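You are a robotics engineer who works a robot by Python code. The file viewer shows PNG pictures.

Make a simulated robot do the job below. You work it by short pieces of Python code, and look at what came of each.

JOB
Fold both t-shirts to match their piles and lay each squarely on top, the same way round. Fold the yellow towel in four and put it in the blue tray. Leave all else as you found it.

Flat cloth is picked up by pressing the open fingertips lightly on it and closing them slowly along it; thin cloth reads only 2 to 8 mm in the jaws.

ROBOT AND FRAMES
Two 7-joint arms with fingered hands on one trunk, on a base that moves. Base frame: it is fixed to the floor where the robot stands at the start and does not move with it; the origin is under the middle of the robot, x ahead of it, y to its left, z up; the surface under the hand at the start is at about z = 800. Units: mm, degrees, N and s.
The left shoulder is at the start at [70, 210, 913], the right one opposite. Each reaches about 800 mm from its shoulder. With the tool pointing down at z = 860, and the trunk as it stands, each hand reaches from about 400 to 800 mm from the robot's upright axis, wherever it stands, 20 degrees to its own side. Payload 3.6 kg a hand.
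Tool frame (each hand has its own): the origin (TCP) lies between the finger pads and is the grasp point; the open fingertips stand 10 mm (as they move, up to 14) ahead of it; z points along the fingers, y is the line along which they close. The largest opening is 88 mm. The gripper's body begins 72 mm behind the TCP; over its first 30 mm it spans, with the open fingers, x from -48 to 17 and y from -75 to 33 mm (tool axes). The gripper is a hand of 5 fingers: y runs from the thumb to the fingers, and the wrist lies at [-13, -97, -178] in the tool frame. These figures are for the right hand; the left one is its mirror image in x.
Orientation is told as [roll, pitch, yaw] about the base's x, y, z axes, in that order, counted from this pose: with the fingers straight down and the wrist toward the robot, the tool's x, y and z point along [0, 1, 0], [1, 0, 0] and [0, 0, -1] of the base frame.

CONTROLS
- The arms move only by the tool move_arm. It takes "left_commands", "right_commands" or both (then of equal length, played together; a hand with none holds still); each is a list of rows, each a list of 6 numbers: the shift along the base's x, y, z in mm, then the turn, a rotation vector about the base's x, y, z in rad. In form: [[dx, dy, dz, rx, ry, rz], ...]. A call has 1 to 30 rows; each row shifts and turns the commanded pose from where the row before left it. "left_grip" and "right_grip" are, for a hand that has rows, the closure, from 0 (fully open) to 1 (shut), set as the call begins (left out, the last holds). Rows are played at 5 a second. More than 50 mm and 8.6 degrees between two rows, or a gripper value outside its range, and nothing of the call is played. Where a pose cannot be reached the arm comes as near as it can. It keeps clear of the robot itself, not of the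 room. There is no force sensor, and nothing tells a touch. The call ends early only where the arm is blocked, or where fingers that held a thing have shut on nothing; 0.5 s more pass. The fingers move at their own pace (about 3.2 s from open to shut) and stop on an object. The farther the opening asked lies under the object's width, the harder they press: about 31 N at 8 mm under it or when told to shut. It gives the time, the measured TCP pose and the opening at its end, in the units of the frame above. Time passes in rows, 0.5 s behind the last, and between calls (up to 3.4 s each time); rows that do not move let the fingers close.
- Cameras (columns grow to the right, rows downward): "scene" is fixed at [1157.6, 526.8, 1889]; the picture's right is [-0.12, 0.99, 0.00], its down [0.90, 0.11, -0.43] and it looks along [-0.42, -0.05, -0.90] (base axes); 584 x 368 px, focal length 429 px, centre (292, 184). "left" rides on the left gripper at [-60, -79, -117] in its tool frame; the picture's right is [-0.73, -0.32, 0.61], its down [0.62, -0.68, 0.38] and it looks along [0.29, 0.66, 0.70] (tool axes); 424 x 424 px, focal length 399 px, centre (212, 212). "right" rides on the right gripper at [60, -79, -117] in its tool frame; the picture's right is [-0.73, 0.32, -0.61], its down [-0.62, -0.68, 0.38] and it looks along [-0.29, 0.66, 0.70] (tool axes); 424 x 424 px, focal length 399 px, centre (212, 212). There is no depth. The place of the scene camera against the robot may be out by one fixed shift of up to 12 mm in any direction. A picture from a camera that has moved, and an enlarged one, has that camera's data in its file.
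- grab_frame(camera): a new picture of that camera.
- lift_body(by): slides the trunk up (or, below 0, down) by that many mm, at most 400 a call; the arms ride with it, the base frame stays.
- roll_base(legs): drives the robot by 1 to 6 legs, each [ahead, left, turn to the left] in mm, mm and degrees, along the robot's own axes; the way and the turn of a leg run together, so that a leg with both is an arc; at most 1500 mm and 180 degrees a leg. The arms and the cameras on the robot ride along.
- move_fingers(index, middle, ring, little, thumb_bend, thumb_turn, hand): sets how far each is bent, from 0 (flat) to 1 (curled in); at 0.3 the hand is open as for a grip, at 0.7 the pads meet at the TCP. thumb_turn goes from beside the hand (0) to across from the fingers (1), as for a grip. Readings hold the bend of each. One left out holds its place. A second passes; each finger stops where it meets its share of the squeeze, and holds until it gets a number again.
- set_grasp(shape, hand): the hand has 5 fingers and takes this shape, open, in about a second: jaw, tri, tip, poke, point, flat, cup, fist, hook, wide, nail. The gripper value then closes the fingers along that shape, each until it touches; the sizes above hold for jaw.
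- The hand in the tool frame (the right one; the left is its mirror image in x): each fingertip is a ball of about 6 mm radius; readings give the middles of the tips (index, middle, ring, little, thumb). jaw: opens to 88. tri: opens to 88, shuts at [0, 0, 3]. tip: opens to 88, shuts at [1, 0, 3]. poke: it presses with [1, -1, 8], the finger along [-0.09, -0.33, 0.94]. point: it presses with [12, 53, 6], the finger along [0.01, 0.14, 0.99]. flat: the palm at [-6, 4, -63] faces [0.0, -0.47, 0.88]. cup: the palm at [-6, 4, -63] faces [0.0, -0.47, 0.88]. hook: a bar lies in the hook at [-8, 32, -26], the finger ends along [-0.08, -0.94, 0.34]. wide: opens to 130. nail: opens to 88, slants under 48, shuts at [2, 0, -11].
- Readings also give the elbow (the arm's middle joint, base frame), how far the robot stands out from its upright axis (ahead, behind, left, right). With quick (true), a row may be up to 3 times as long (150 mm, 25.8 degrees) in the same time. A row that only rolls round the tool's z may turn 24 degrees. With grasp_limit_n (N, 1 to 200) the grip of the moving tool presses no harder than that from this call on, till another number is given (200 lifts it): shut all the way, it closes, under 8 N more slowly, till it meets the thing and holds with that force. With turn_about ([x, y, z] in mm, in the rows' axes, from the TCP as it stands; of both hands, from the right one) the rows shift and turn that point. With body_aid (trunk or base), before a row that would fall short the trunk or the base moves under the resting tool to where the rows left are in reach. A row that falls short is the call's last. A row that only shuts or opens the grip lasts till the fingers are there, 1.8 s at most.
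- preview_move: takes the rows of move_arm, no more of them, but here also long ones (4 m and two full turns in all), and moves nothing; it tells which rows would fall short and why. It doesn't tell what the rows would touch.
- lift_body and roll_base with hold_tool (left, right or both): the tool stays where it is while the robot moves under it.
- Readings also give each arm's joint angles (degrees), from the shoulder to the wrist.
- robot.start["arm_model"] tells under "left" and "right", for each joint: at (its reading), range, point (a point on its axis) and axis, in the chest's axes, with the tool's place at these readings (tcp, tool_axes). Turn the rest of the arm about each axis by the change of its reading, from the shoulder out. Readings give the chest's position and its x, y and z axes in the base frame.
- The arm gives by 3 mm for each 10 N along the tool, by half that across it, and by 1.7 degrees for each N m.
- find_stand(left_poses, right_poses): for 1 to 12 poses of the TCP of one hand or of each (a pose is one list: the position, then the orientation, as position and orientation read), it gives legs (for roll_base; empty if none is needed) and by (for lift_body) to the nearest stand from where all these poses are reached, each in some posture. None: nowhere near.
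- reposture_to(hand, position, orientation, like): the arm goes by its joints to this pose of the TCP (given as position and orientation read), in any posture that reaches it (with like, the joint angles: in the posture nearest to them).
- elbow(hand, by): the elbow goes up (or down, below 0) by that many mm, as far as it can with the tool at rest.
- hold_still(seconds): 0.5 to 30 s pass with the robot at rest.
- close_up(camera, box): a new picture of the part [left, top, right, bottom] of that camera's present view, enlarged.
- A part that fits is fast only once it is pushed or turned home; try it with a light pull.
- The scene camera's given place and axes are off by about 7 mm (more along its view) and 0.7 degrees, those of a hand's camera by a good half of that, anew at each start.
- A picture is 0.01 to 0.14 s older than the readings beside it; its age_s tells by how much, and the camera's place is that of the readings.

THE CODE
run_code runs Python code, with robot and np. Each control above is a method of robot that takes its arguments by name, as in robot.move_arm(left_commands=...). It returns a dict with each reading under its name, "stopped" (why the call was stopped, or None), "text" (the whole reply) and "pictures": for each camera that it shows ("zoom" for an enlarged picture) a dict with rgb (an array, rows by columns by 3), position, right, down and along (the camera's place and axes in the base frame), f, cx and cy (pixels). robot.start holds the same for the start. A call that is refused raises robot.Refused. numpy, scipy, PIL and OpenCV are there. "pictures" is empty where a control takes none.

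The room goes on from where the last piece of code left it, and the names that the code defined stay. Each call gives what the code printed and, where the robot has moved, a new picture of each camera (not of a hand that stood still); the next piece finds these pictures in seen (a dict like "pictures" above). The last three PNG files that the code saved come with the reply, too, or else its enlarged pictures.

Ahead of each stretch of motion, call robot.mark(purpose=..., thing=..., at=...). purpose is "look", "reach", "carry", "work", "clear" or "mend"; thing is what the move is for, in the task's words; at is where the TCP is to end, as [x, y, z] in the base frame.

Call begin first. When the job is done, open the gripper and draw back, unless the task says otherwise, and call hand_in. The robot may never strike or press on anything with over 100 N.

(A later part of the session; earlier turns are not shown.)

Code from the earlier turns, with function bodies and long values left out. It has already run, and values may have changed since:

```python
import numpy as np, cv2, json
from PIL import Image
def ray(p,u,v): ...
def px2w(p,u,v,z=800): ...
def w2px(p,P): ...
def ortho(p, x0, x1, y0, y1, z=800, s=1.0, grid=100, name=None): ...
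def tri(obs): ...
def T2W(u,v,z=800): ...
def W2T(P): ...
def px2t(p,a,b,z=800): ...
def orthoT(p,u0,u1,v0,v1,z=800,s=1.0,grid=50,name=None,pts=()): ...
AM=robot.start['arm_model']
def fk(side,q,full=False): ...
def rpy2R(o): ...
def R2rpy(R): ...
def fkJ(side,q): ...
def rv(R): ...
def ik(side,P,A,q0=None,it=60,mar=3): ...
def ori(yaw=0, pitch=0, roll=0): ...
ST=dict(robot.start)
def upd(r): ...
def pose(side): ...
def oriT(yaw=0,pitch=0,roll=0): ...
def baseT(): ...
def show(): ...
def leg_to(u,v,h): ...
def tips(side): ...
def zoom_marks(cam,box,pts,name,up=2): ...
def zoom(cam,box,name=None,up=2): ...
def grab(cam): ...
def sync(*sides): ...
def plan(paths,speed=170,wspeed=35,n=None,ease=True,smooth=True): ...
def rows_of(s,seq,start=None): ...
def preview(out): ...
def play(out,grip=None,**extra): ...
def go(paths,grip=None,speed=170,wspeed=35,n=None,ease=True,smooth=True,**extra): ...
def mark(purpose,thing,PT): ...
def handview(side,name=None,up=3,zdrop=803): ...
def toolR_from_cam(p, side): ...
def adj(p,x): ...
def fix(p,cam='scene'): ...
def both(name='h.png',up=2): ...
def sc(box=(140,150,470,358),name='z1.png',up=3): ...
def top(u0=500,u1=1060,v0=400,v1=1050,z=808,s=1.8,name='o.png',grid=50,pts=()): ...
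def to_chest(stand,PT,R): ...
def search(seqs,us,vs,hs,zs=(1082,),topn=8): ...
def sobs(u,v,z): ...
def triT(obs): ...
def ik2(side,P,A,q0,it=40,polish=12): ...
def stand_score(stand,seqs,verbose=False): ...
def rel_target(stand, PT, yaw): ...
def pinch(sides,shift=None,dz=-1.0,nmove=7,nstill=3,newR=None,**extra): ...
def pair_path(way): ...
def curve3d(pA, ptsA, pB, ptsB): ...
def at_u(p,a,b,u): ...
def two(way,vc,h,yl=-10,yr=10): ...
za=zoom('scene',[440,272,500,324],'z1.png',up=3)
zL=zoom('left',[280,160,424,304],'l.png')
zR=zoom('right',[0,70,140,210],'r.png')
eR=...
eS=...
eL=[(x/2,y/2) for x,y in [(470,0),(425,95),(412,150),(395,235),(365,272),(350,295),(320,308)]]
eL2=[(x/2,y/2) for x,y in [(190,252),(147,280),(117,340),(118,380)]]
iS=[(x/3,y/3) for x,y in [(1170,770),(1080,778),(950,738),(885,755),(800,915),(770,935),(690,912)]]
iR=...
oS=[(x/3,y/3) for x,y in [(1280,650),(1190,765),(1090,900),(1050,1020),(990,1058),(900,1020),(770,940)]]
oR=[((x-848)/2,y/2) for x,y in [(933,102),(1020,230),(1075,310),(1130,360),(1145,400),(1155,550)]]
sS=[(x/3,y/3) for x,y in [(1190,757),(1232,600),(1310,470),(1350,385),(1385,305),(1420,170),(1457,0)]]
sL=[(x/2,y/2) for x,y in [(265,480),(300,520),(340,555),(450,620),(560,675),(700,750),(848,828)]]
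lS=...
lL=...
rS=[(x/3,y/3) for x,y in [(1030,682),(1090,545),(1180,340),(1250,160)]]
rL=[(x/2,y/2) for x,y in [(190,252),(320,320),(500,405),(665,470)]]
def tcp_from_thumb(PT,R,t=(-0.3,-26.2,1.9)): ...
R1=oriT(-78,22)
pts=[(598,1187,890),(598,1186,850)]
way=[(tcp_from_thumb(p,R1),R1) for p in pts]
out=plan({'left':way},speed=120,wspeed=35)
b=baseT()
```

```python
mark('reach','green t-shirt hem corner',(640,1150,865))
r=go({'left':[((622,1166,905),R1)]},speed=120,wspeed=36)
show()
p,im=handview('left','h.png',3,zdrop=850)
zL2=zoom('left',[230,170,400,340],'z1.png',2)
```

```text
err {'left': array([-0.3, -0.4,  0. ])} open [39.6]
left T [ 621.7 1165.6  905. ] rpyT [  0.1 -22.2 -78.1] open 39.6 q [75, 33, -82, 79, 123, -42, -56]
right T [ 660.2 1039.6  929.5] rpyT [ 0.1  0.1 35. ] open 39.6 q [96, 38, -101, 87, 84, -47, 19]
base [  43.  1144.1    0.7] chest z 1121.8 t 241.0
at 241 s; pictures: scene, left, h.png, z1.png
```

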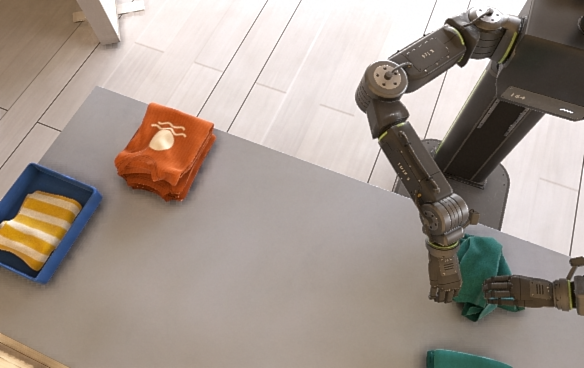

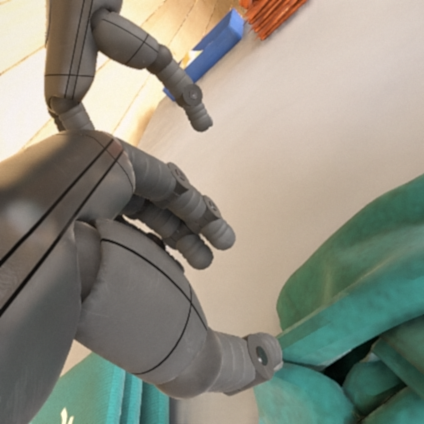

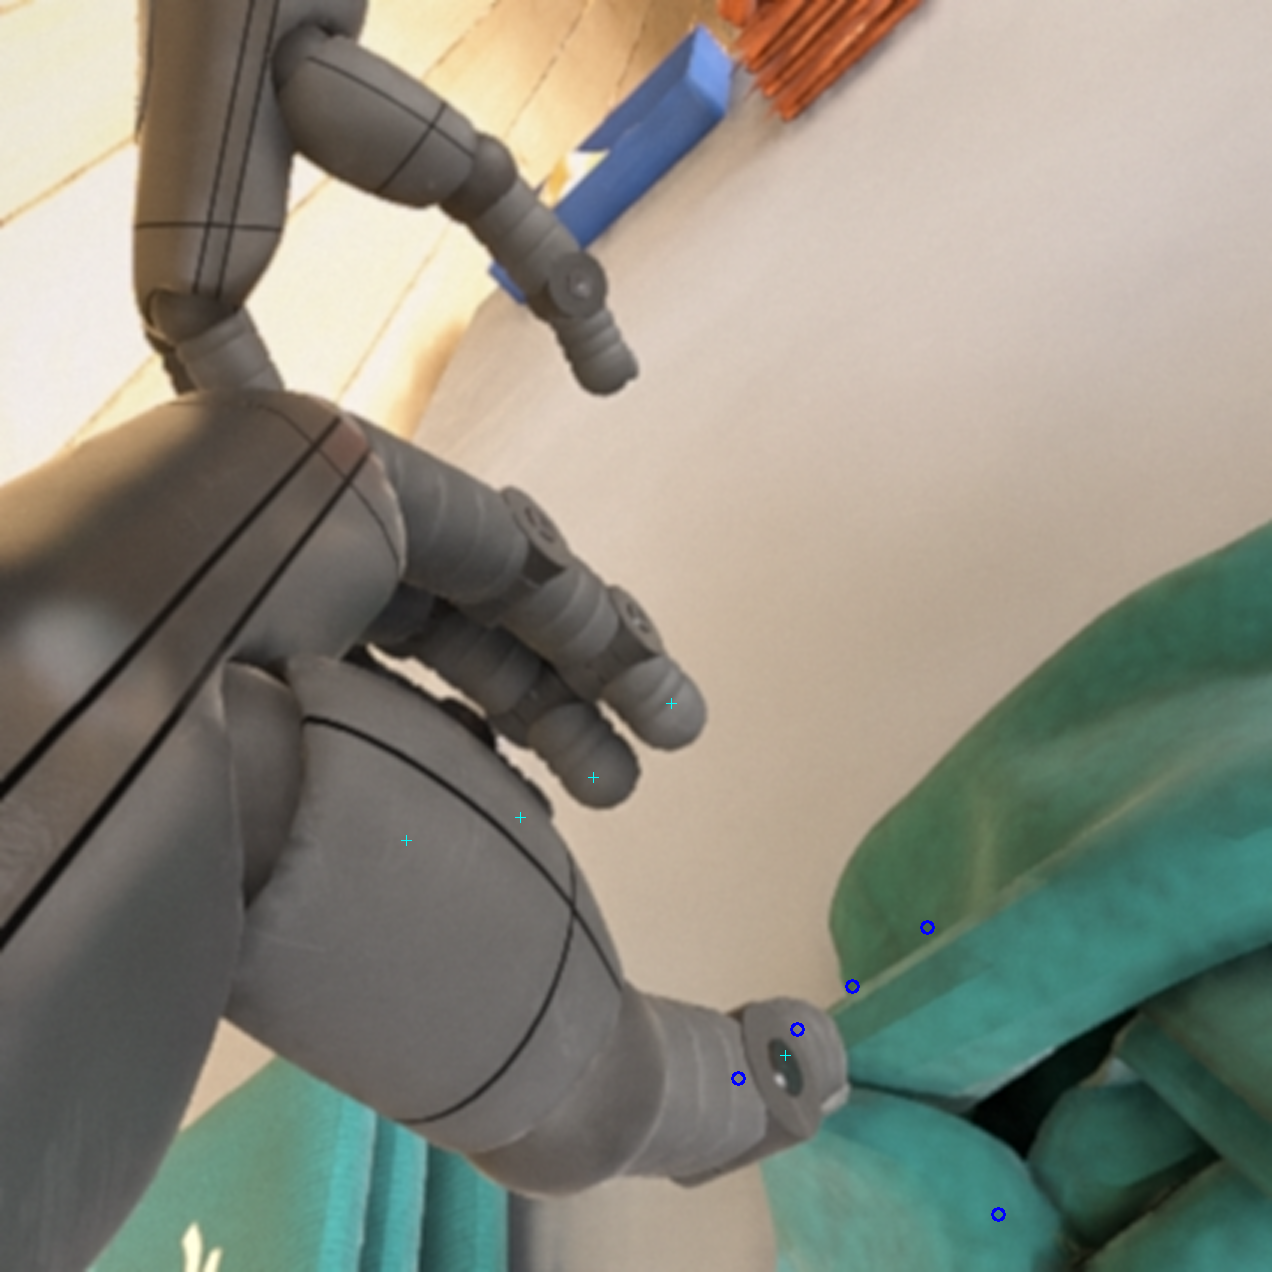

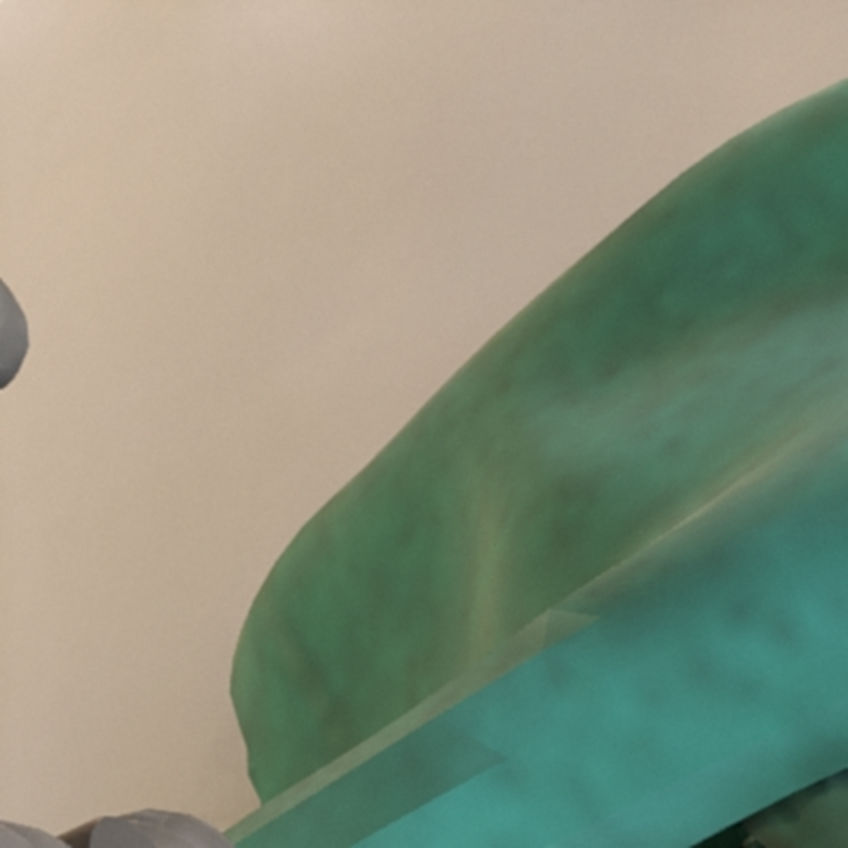

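```python
zL2=zoom('left',[264,264,424,424],'z1.png',3)
zR2=zoom('right',[0,60,130,190],'z2.png',2)
zs2=zoom('scene',[445,265,520,330],'z0.png',2)
print(AM['left']['range'])
```

```text
[[-66.0, 170.0], [-23.0, 147.0], [-147.0, 147.0], [2.0, 144.0], [-164.0, 164.0], [-81.0, 81.0], [-172.0, 172.0]]
at 241 s; pictures: z1.png, z2.png, z0.png
```

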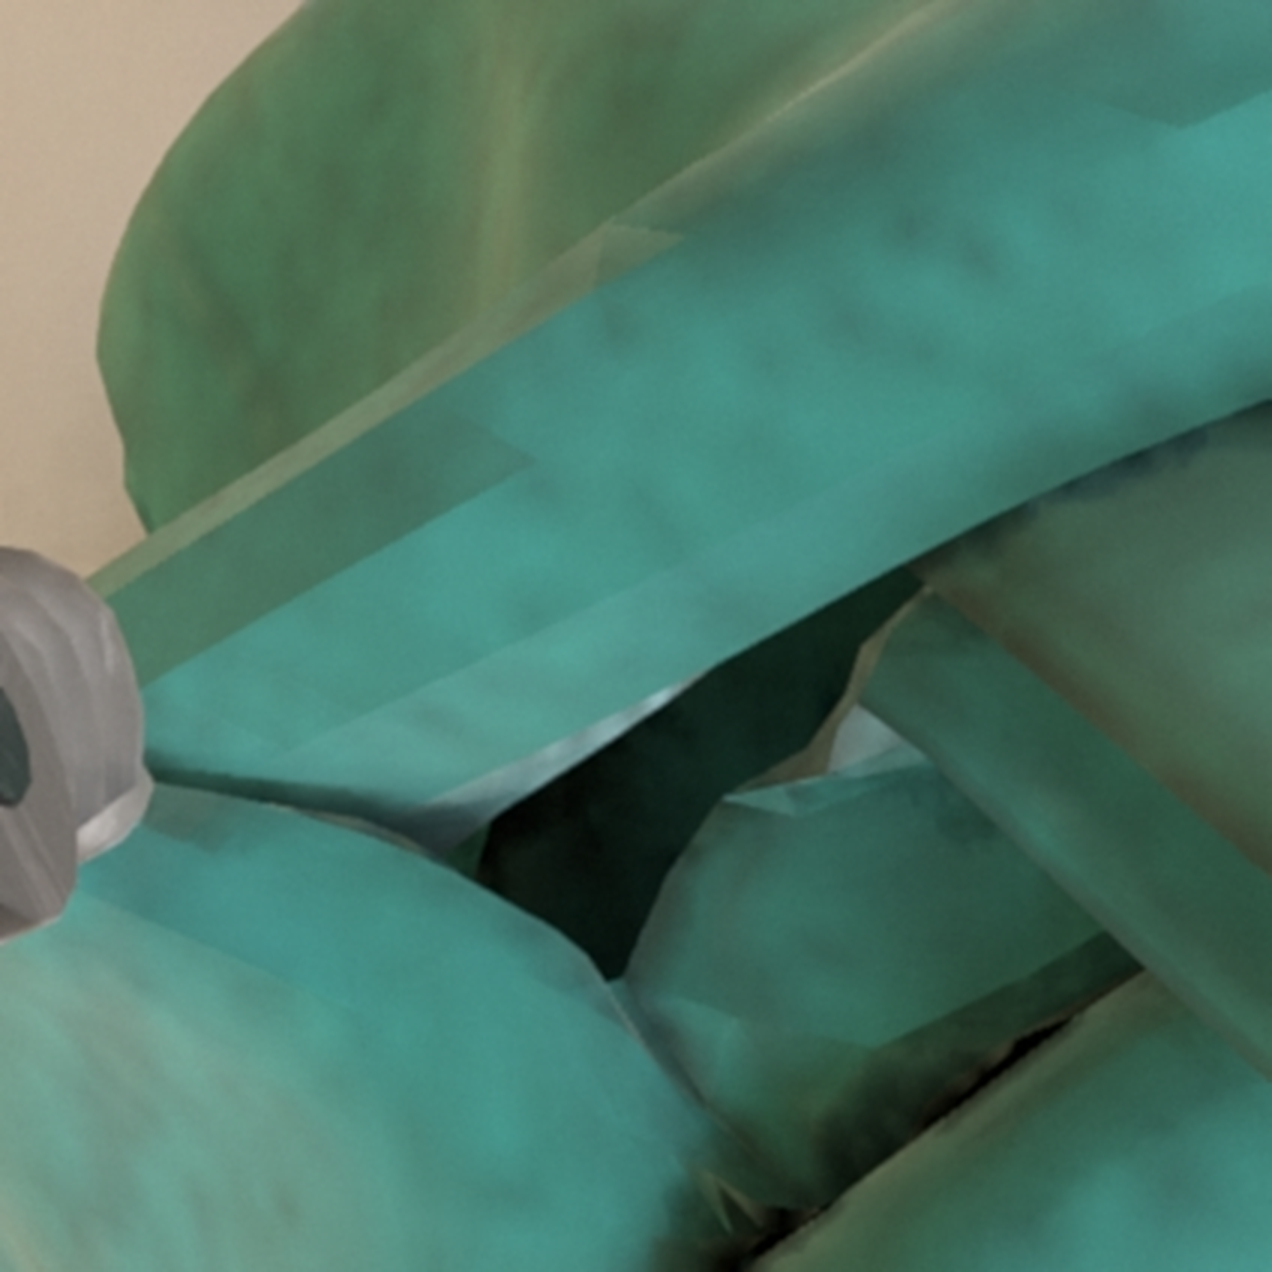

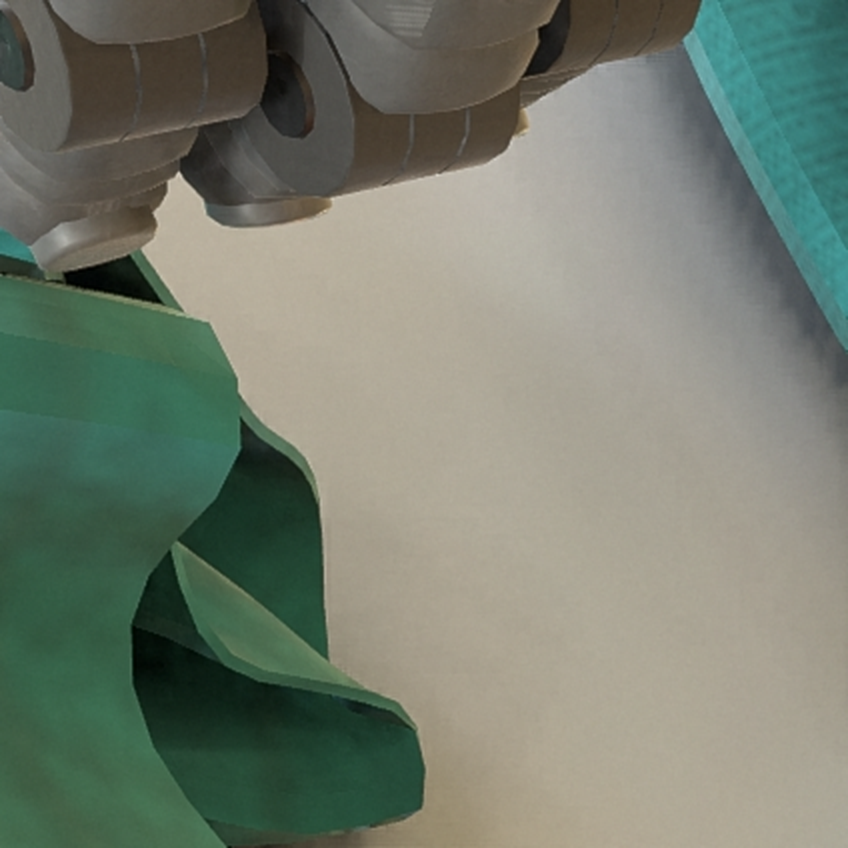

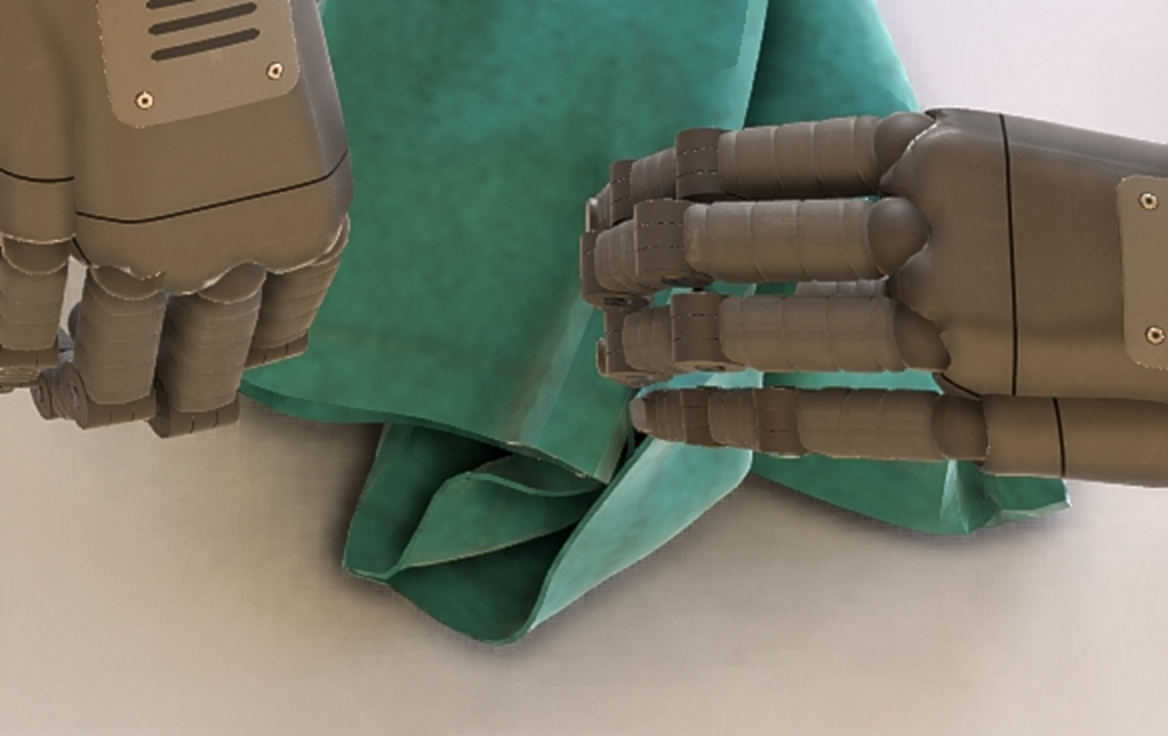

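```python
R2=oriT(-80,4)
way=[(tcp_from_thumb((611,1183,868),oriT(-79,10)),oriT(-79,10)),(tcp_from_thumb((613,1181,850),R2),R2),(tcp_from_thumb((633,1176,847),R2),R2)]
print(np.round([w[0] for w in way],1))
out=plan({'left':way},speed=60,wspeed=25); print(len(out['left'])); r=preview(out)
if 'every row is in reach' in r['text']:
    play(out); show(); print(W2T(tips('left')).round(1))
    p,im=handview('left','h.png',2,zdrop=0)
    zR2=zoom('right',[0,40,150,190],'z2.png',2)
    zs2=zoom('scene',[445,265,520,330],'z0.png',2)
```

```text
[[ 616.2 1158.1  874.4]
 [ 617.8 1155.4  853.7]
 [ 637.8 1150.4  850.7]]
8
every row is in reach
left fingertips at the last pose, as now bent (base frame): [[914.0, 913.0, 850.0], [928.0, 912.0, 850.0], [942.0, 910.0, 853.0], [955.0, 908.0, 863.0], [924.0, 964.0, 847.0]]
err {'left': array([-0. , -0.5, -0. ])} open [39.6]
left T [ 637.8 1150.   850.7] rpyT [ -0.1  -3.8 -79.9] open 39.6 q [81, 20, -93, 64, 115, -50, -49]
right T [ 660.2 1039.4  929.4] rpyT [ 0.1  0.1 35. ] open 39.6 q [96, 38, -101, 88, 84, -47, 19]
base [  43.  1144.1    0.7] chest z 1121.1 t 243.1
[[ 636.6 1123.   849.5]
 [ 652.2 1127.2  849.3]
 [ 664.2 1129.1  852.5]
 [ 678.1 1129.8  862.2]
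 [ 632.9 1175.5  847.1]]
at 243 s; pictures: scene, left, h.png, z2.png, z0.png
```

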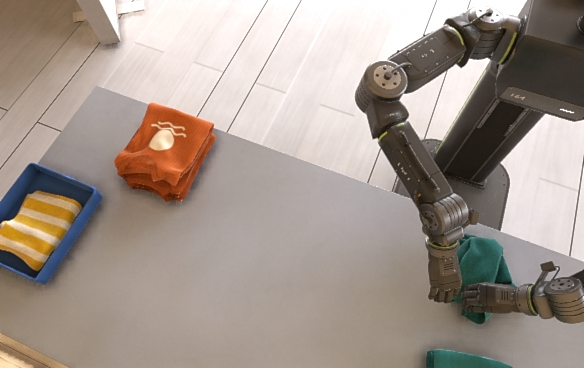

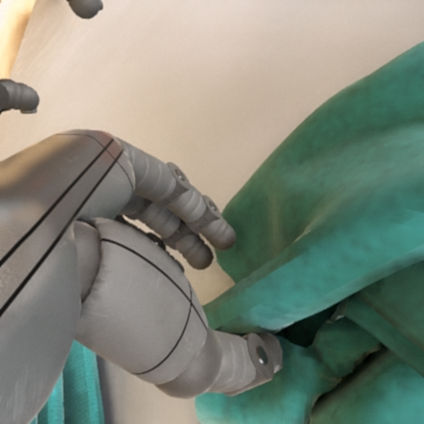

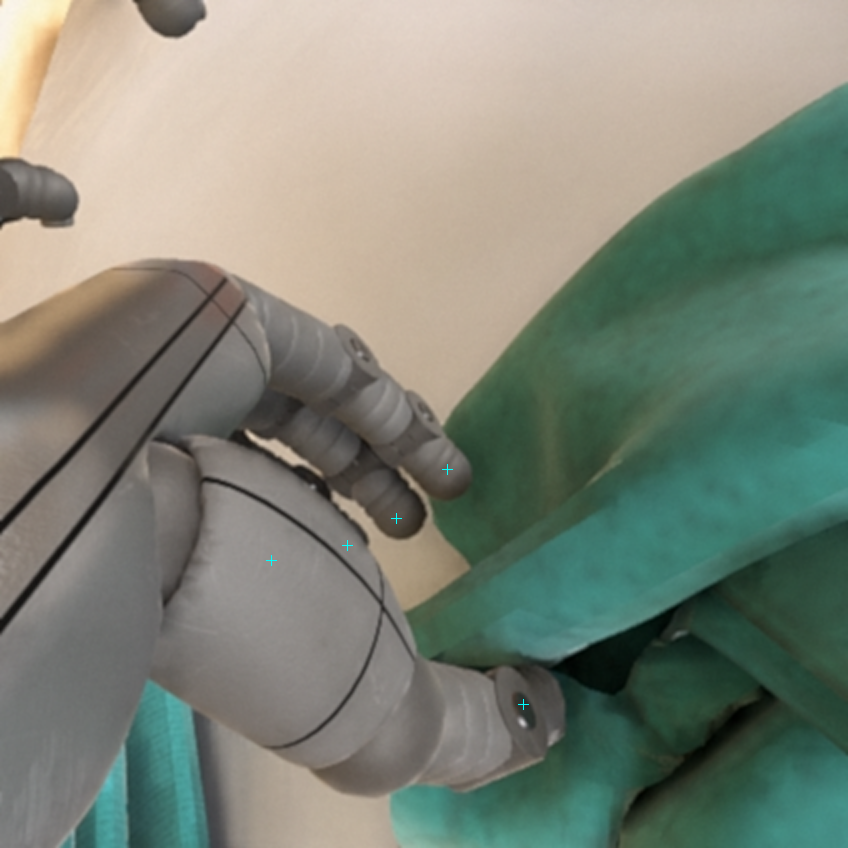

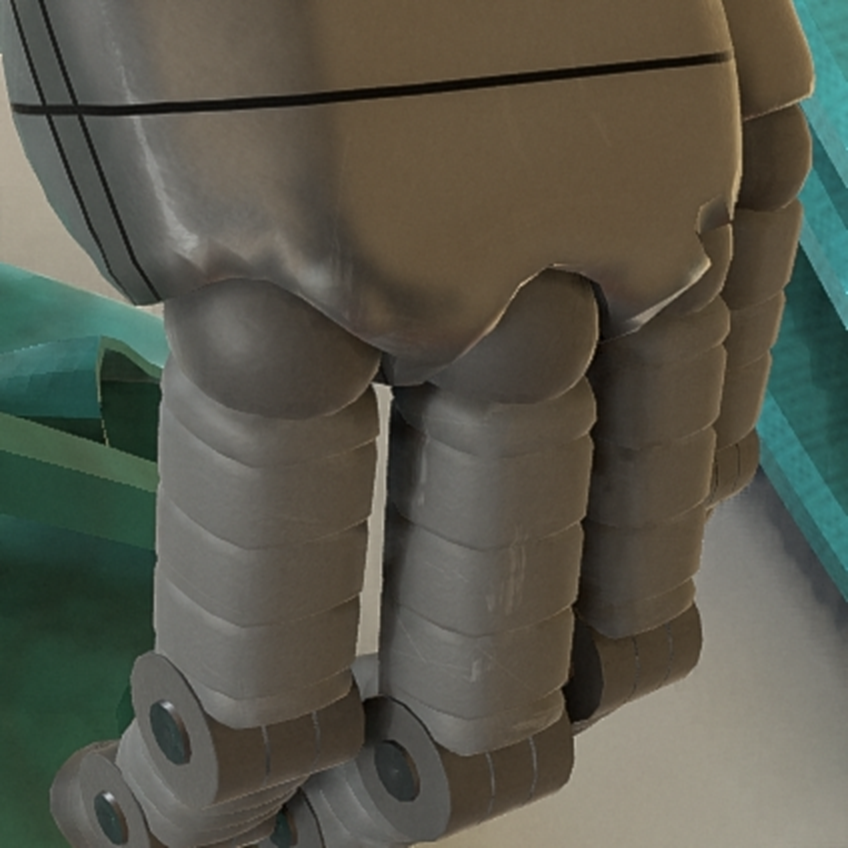

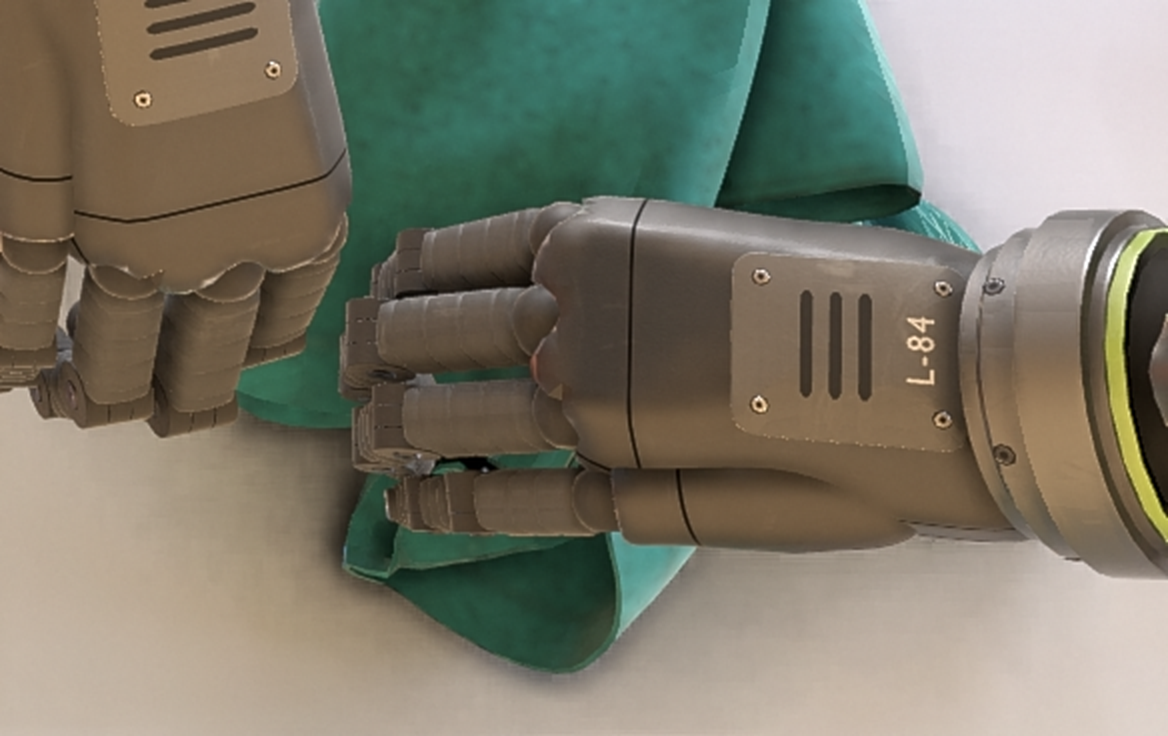

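```python
zL3=zoom('left',[170,230,364,424],'z1.png',3)
zR3=zoom('right',[0,60,80,140],'z2.png',2)
```

```text
at 243 s; pictures: z1.png, z2.png
```

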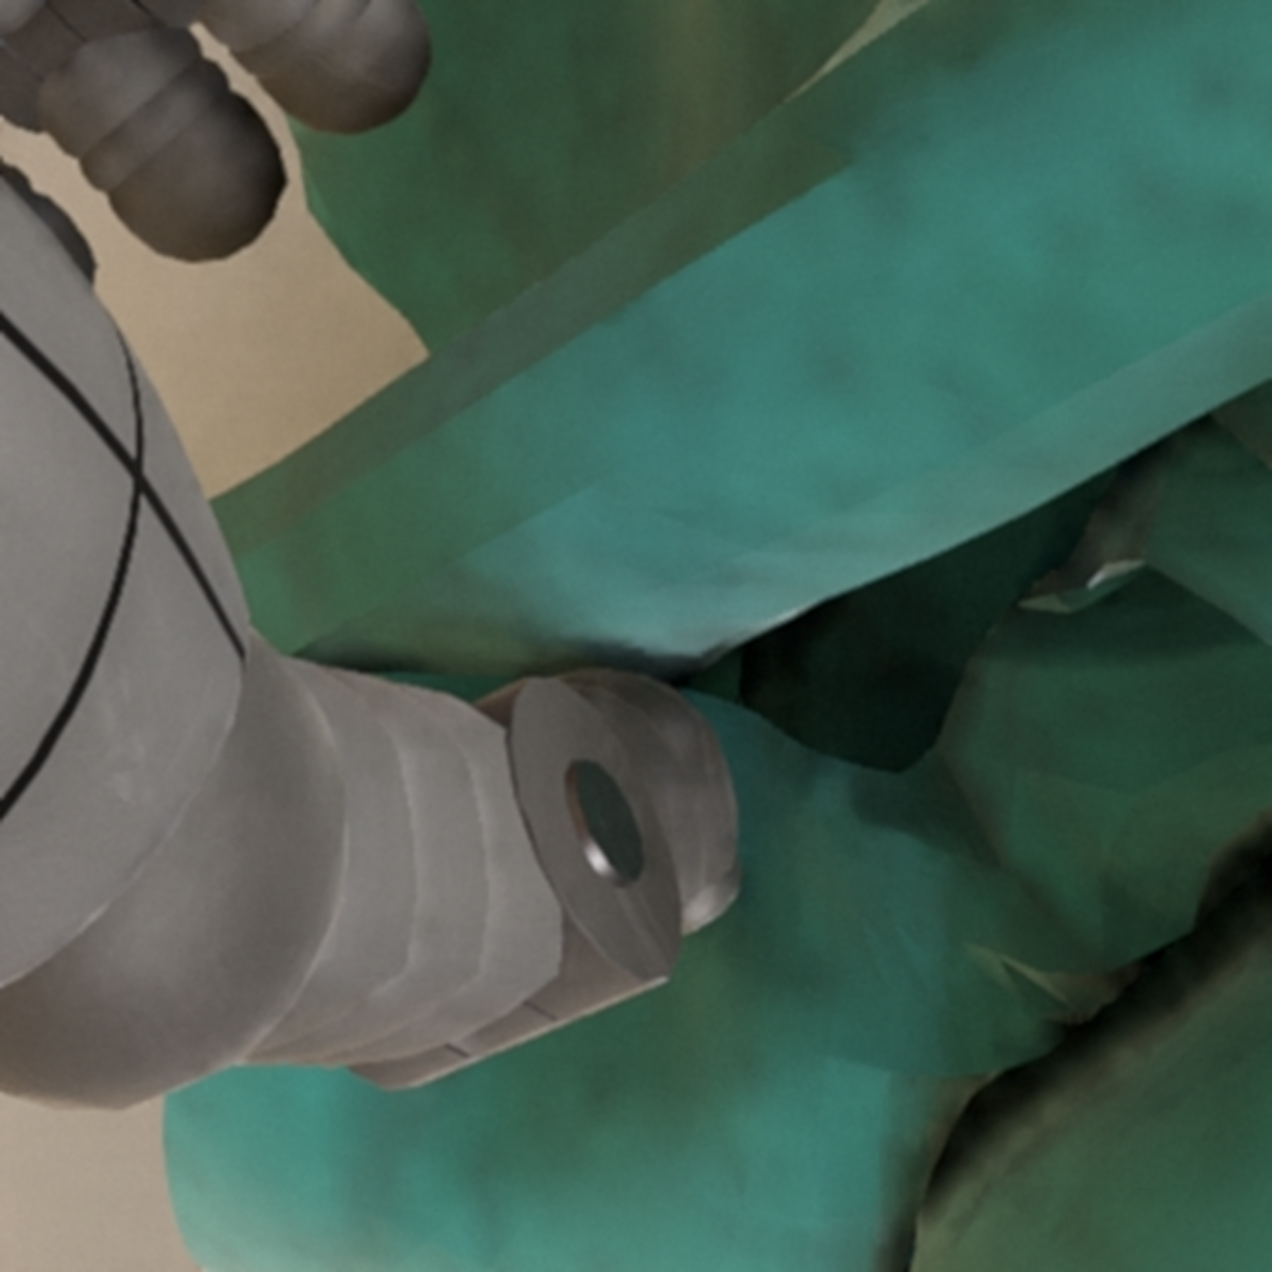

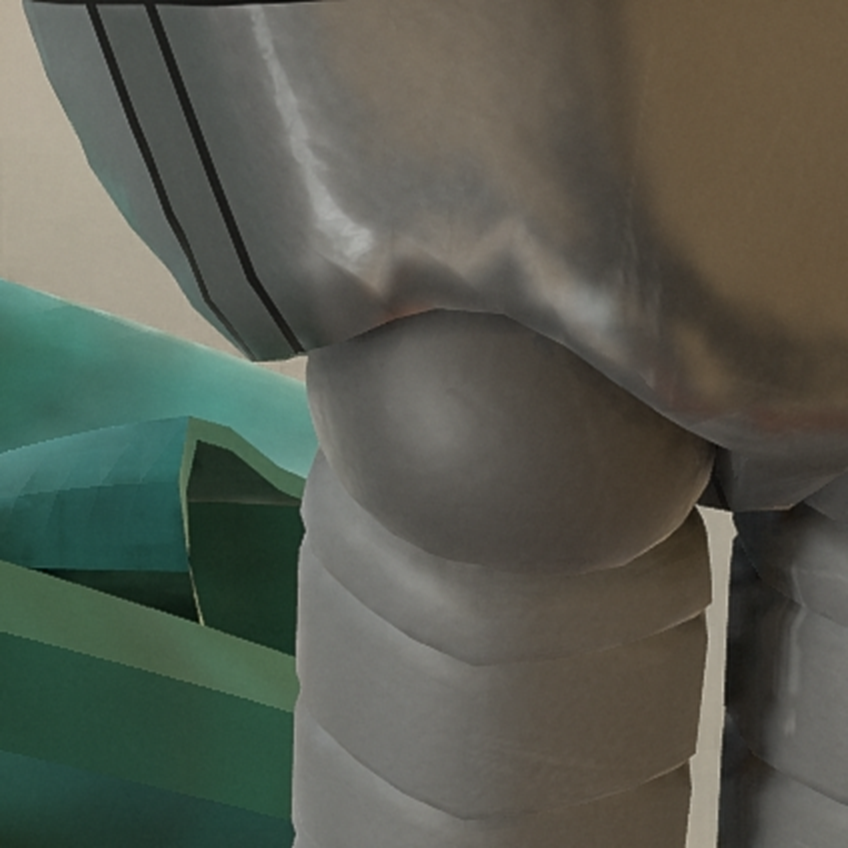

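```python
T=tips('left')
print(w2px(zR3,T)*2)
print(w2px(zR2,T)*2)
print(w2px(zL3,T)*3)
print(w2px(zR3,np.array([T2W(644.3,1168.6,868.1),T2W(657,1161,857),T2W(630,1160,857)]))*2)
print(triT([(zL3,855/3,162/3),(zL2,535/3,462/3)]),triT([(zL,480/2,540/2),(zL2,535/3,462/3)]))
print(triT([(zL3,1020/3,603/3),(zL2,725/3,797/3)]),triT([(zL3,1020/3,603/3),(zL2,725/3,797/3),(zL,487/2,657/2)]))
pr=grab('right'); Image.fromarray(cv2.resize(pr['rgb'],None,fx=3,fy=3,interpolation=cv2.INTER_CUBIC)).save('h.png')
```

```text
[[ 142.5285289  1298.79975927]
 [ 426.2500422  1180.9208812 ]
 [ 654.99861471 1090.5683967 ]
 [ 955.15334217  964.34695154]
 [-304.20306927  400.04744014]]
[[  76.15502268  805.79343649]
 [ 227.46689815  742.92730444]
 [ 349.46108576  694.74130781]
 [ 509.53697926  627.42599086]
 [-162.09196526  326.47871192]]
[[ 353.75538747   30.32574892]
 [ 184.52514583  191.49924738]
 [  23.71795529  279.21455879]
 [-224.29542635  329.73857009]
 [ 602.78567511  800.72924564]]
[[  81.76082466  269.12155418]
 [ 332.68995057  527.10517541]
 [-226.54705612  559.37870134]]
(array([ 607.5, 1153.6,  853.3]), array([2.1, 2.1])) (array([ 601.2, 1168.5,  869.2]), array([0.2, 0.2]))
(array([ 606.2, 1174.7,  847.8]), array([1.3, 1.3])) (array([ 605.4, 1175.5,  849. ]), array([1.6, 1. , 0.8]))
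at 243 s; pictures: h.png
```

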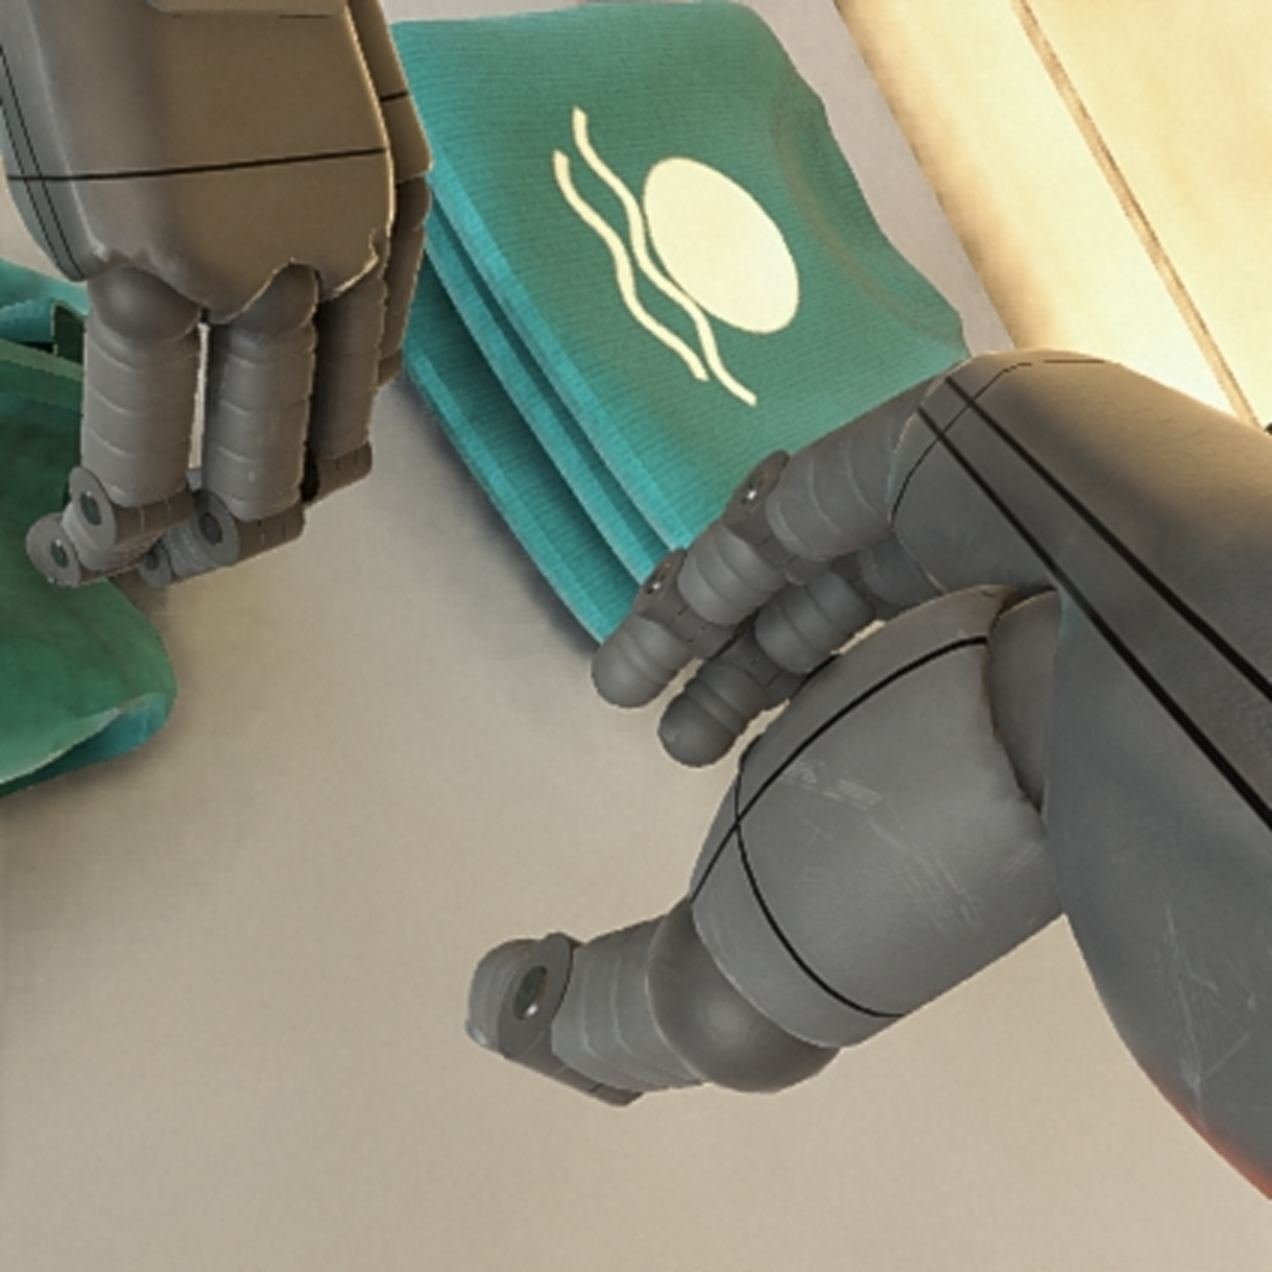

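```python
pinch(['left'],{'left':-8},dz=0,nmove=7,nstill=3,grasp_limit_n=26)
mark('carry','green t-shirt',(640,1300,960))
r=go({'left':[((640,1162,885),R2),((640,1200,925),oriT(-68,4))]},speed=110,wspeed=25)
show()
p,im=handview('left','h.png',2,zdrop=0)
zs2=zoom('scene',[430,225,560,335],'z0.png',2)
pr=grab('right'); Image.fromarray(cv2.resize(pr['rgb'],None,fx=2,fy=2,interpolation=cv2.INTER_CUBIC)).save('z2.png')
```

```text
err {'left': array([-0.3, -0.8,  0.1])} open [0.0]
err {'left': array([ 0.1, -0.6, -0.2])} open [0.0]
left T [ 640.1 1199.4  924.8] rpyT [  0.1  -3.9 -68.2] open 0.0 q [91, 31, -96, 78, 111, -48, -30]
right T [ 660.2 1039.5  929.4] rpyT [ 0.2  0.1 35. ] open 39.6 q [96, 38, -101, 87, 84, -47, 19]
base [  43.  1144.1    0.7] chest z 1120.7 t 247.7
at 248 s; pictures: scene, left, h.png, z0.png, z2.png
```

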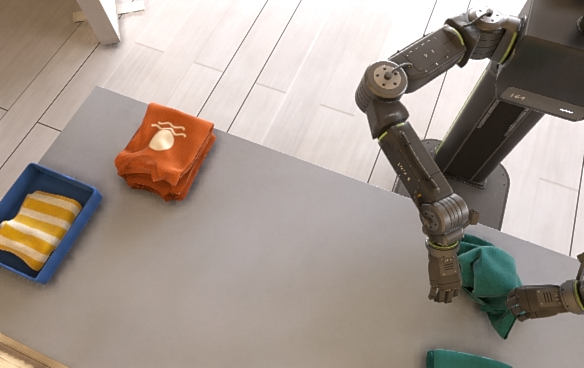

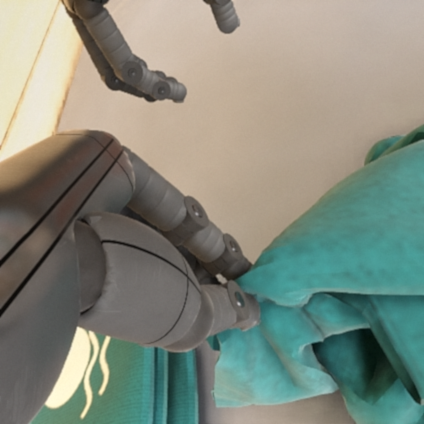

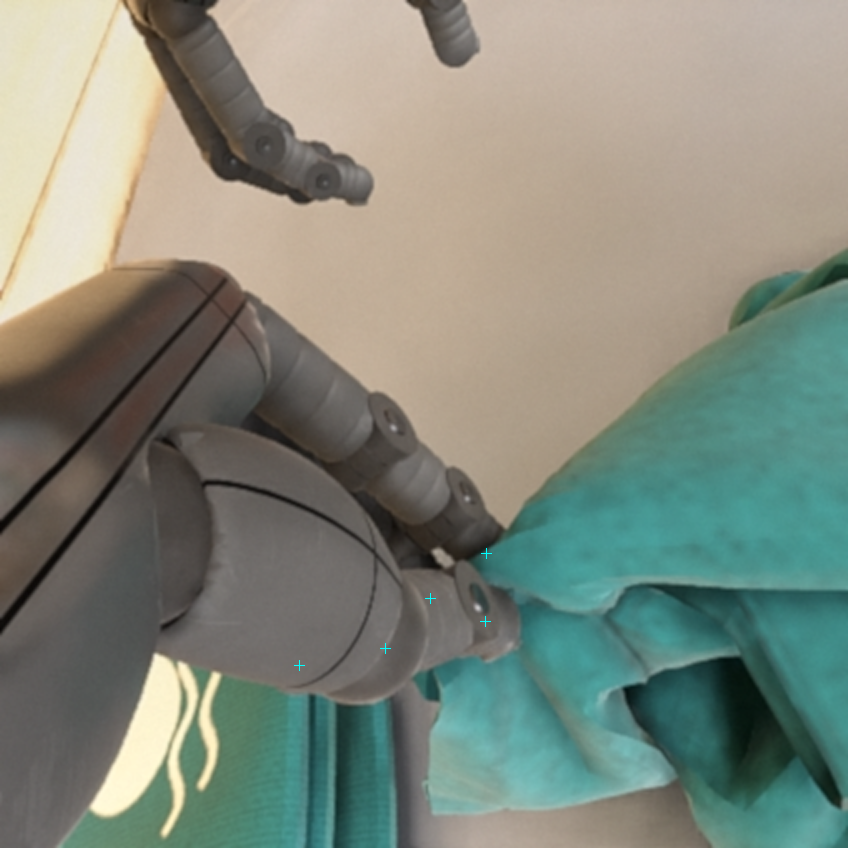

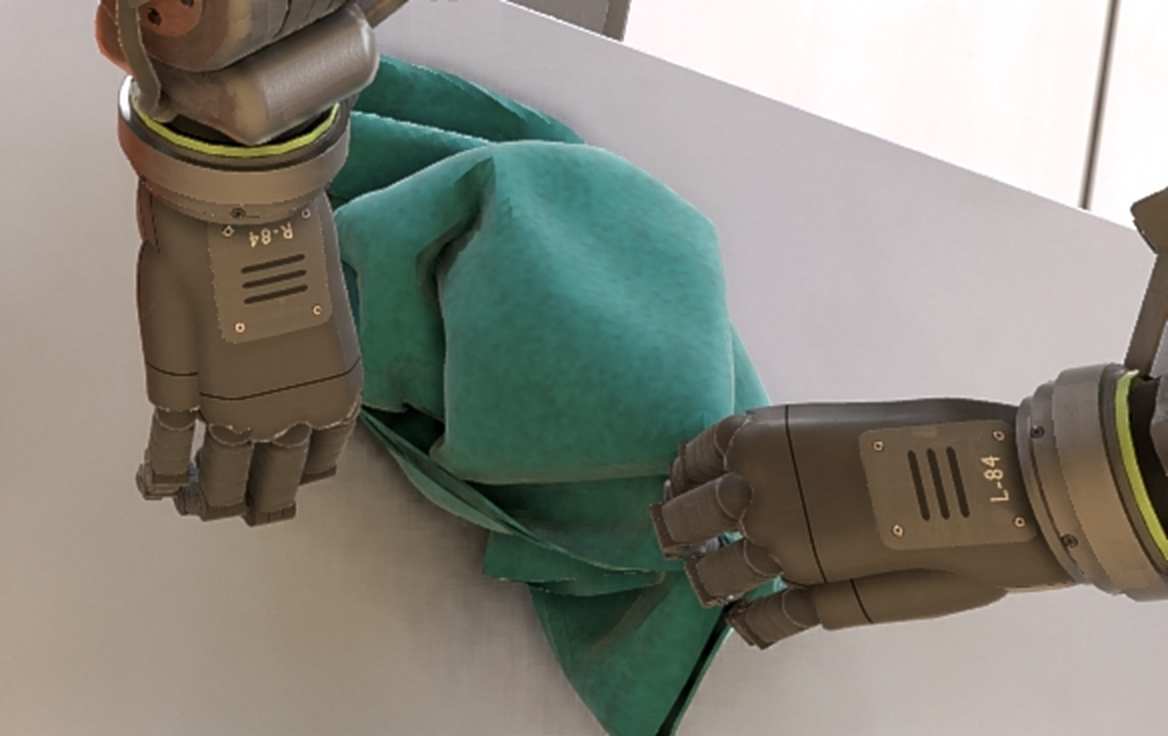

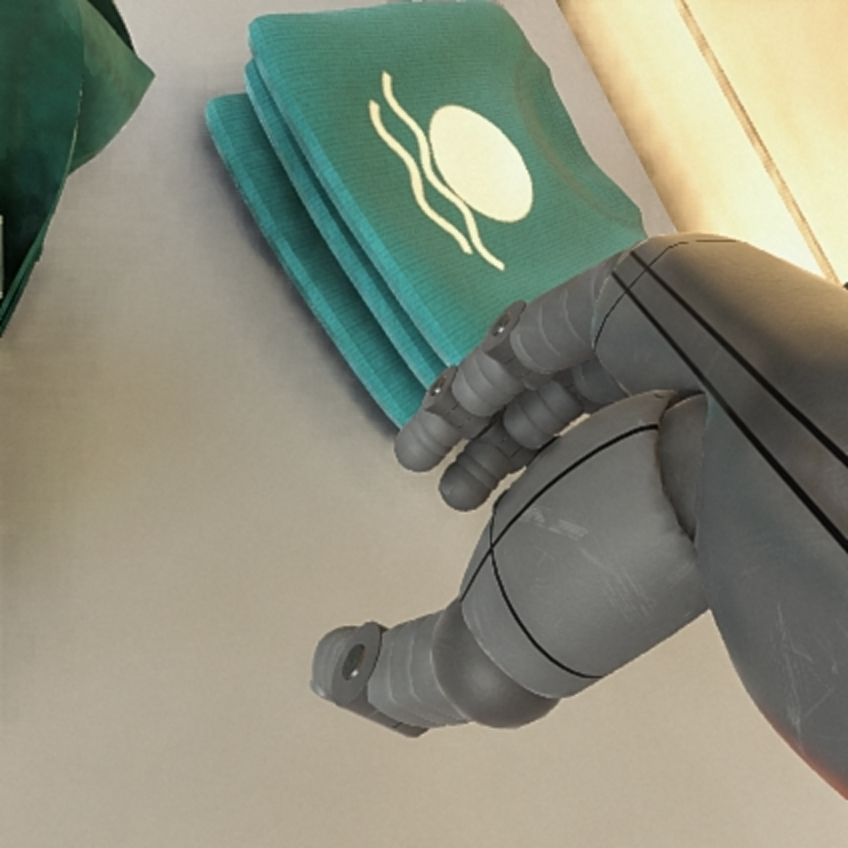

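```python
zs3=zoom('scene',[460,275,545,350],'z0.png',3)
zL4=zoom('left',[200,230,394,424],'z1.png',2)
zR4=zoom('right',[0,0,170,170],'z2.png',2)
```

```text
at 248 s; pictures: z0.png, z1.png, z2.png
```

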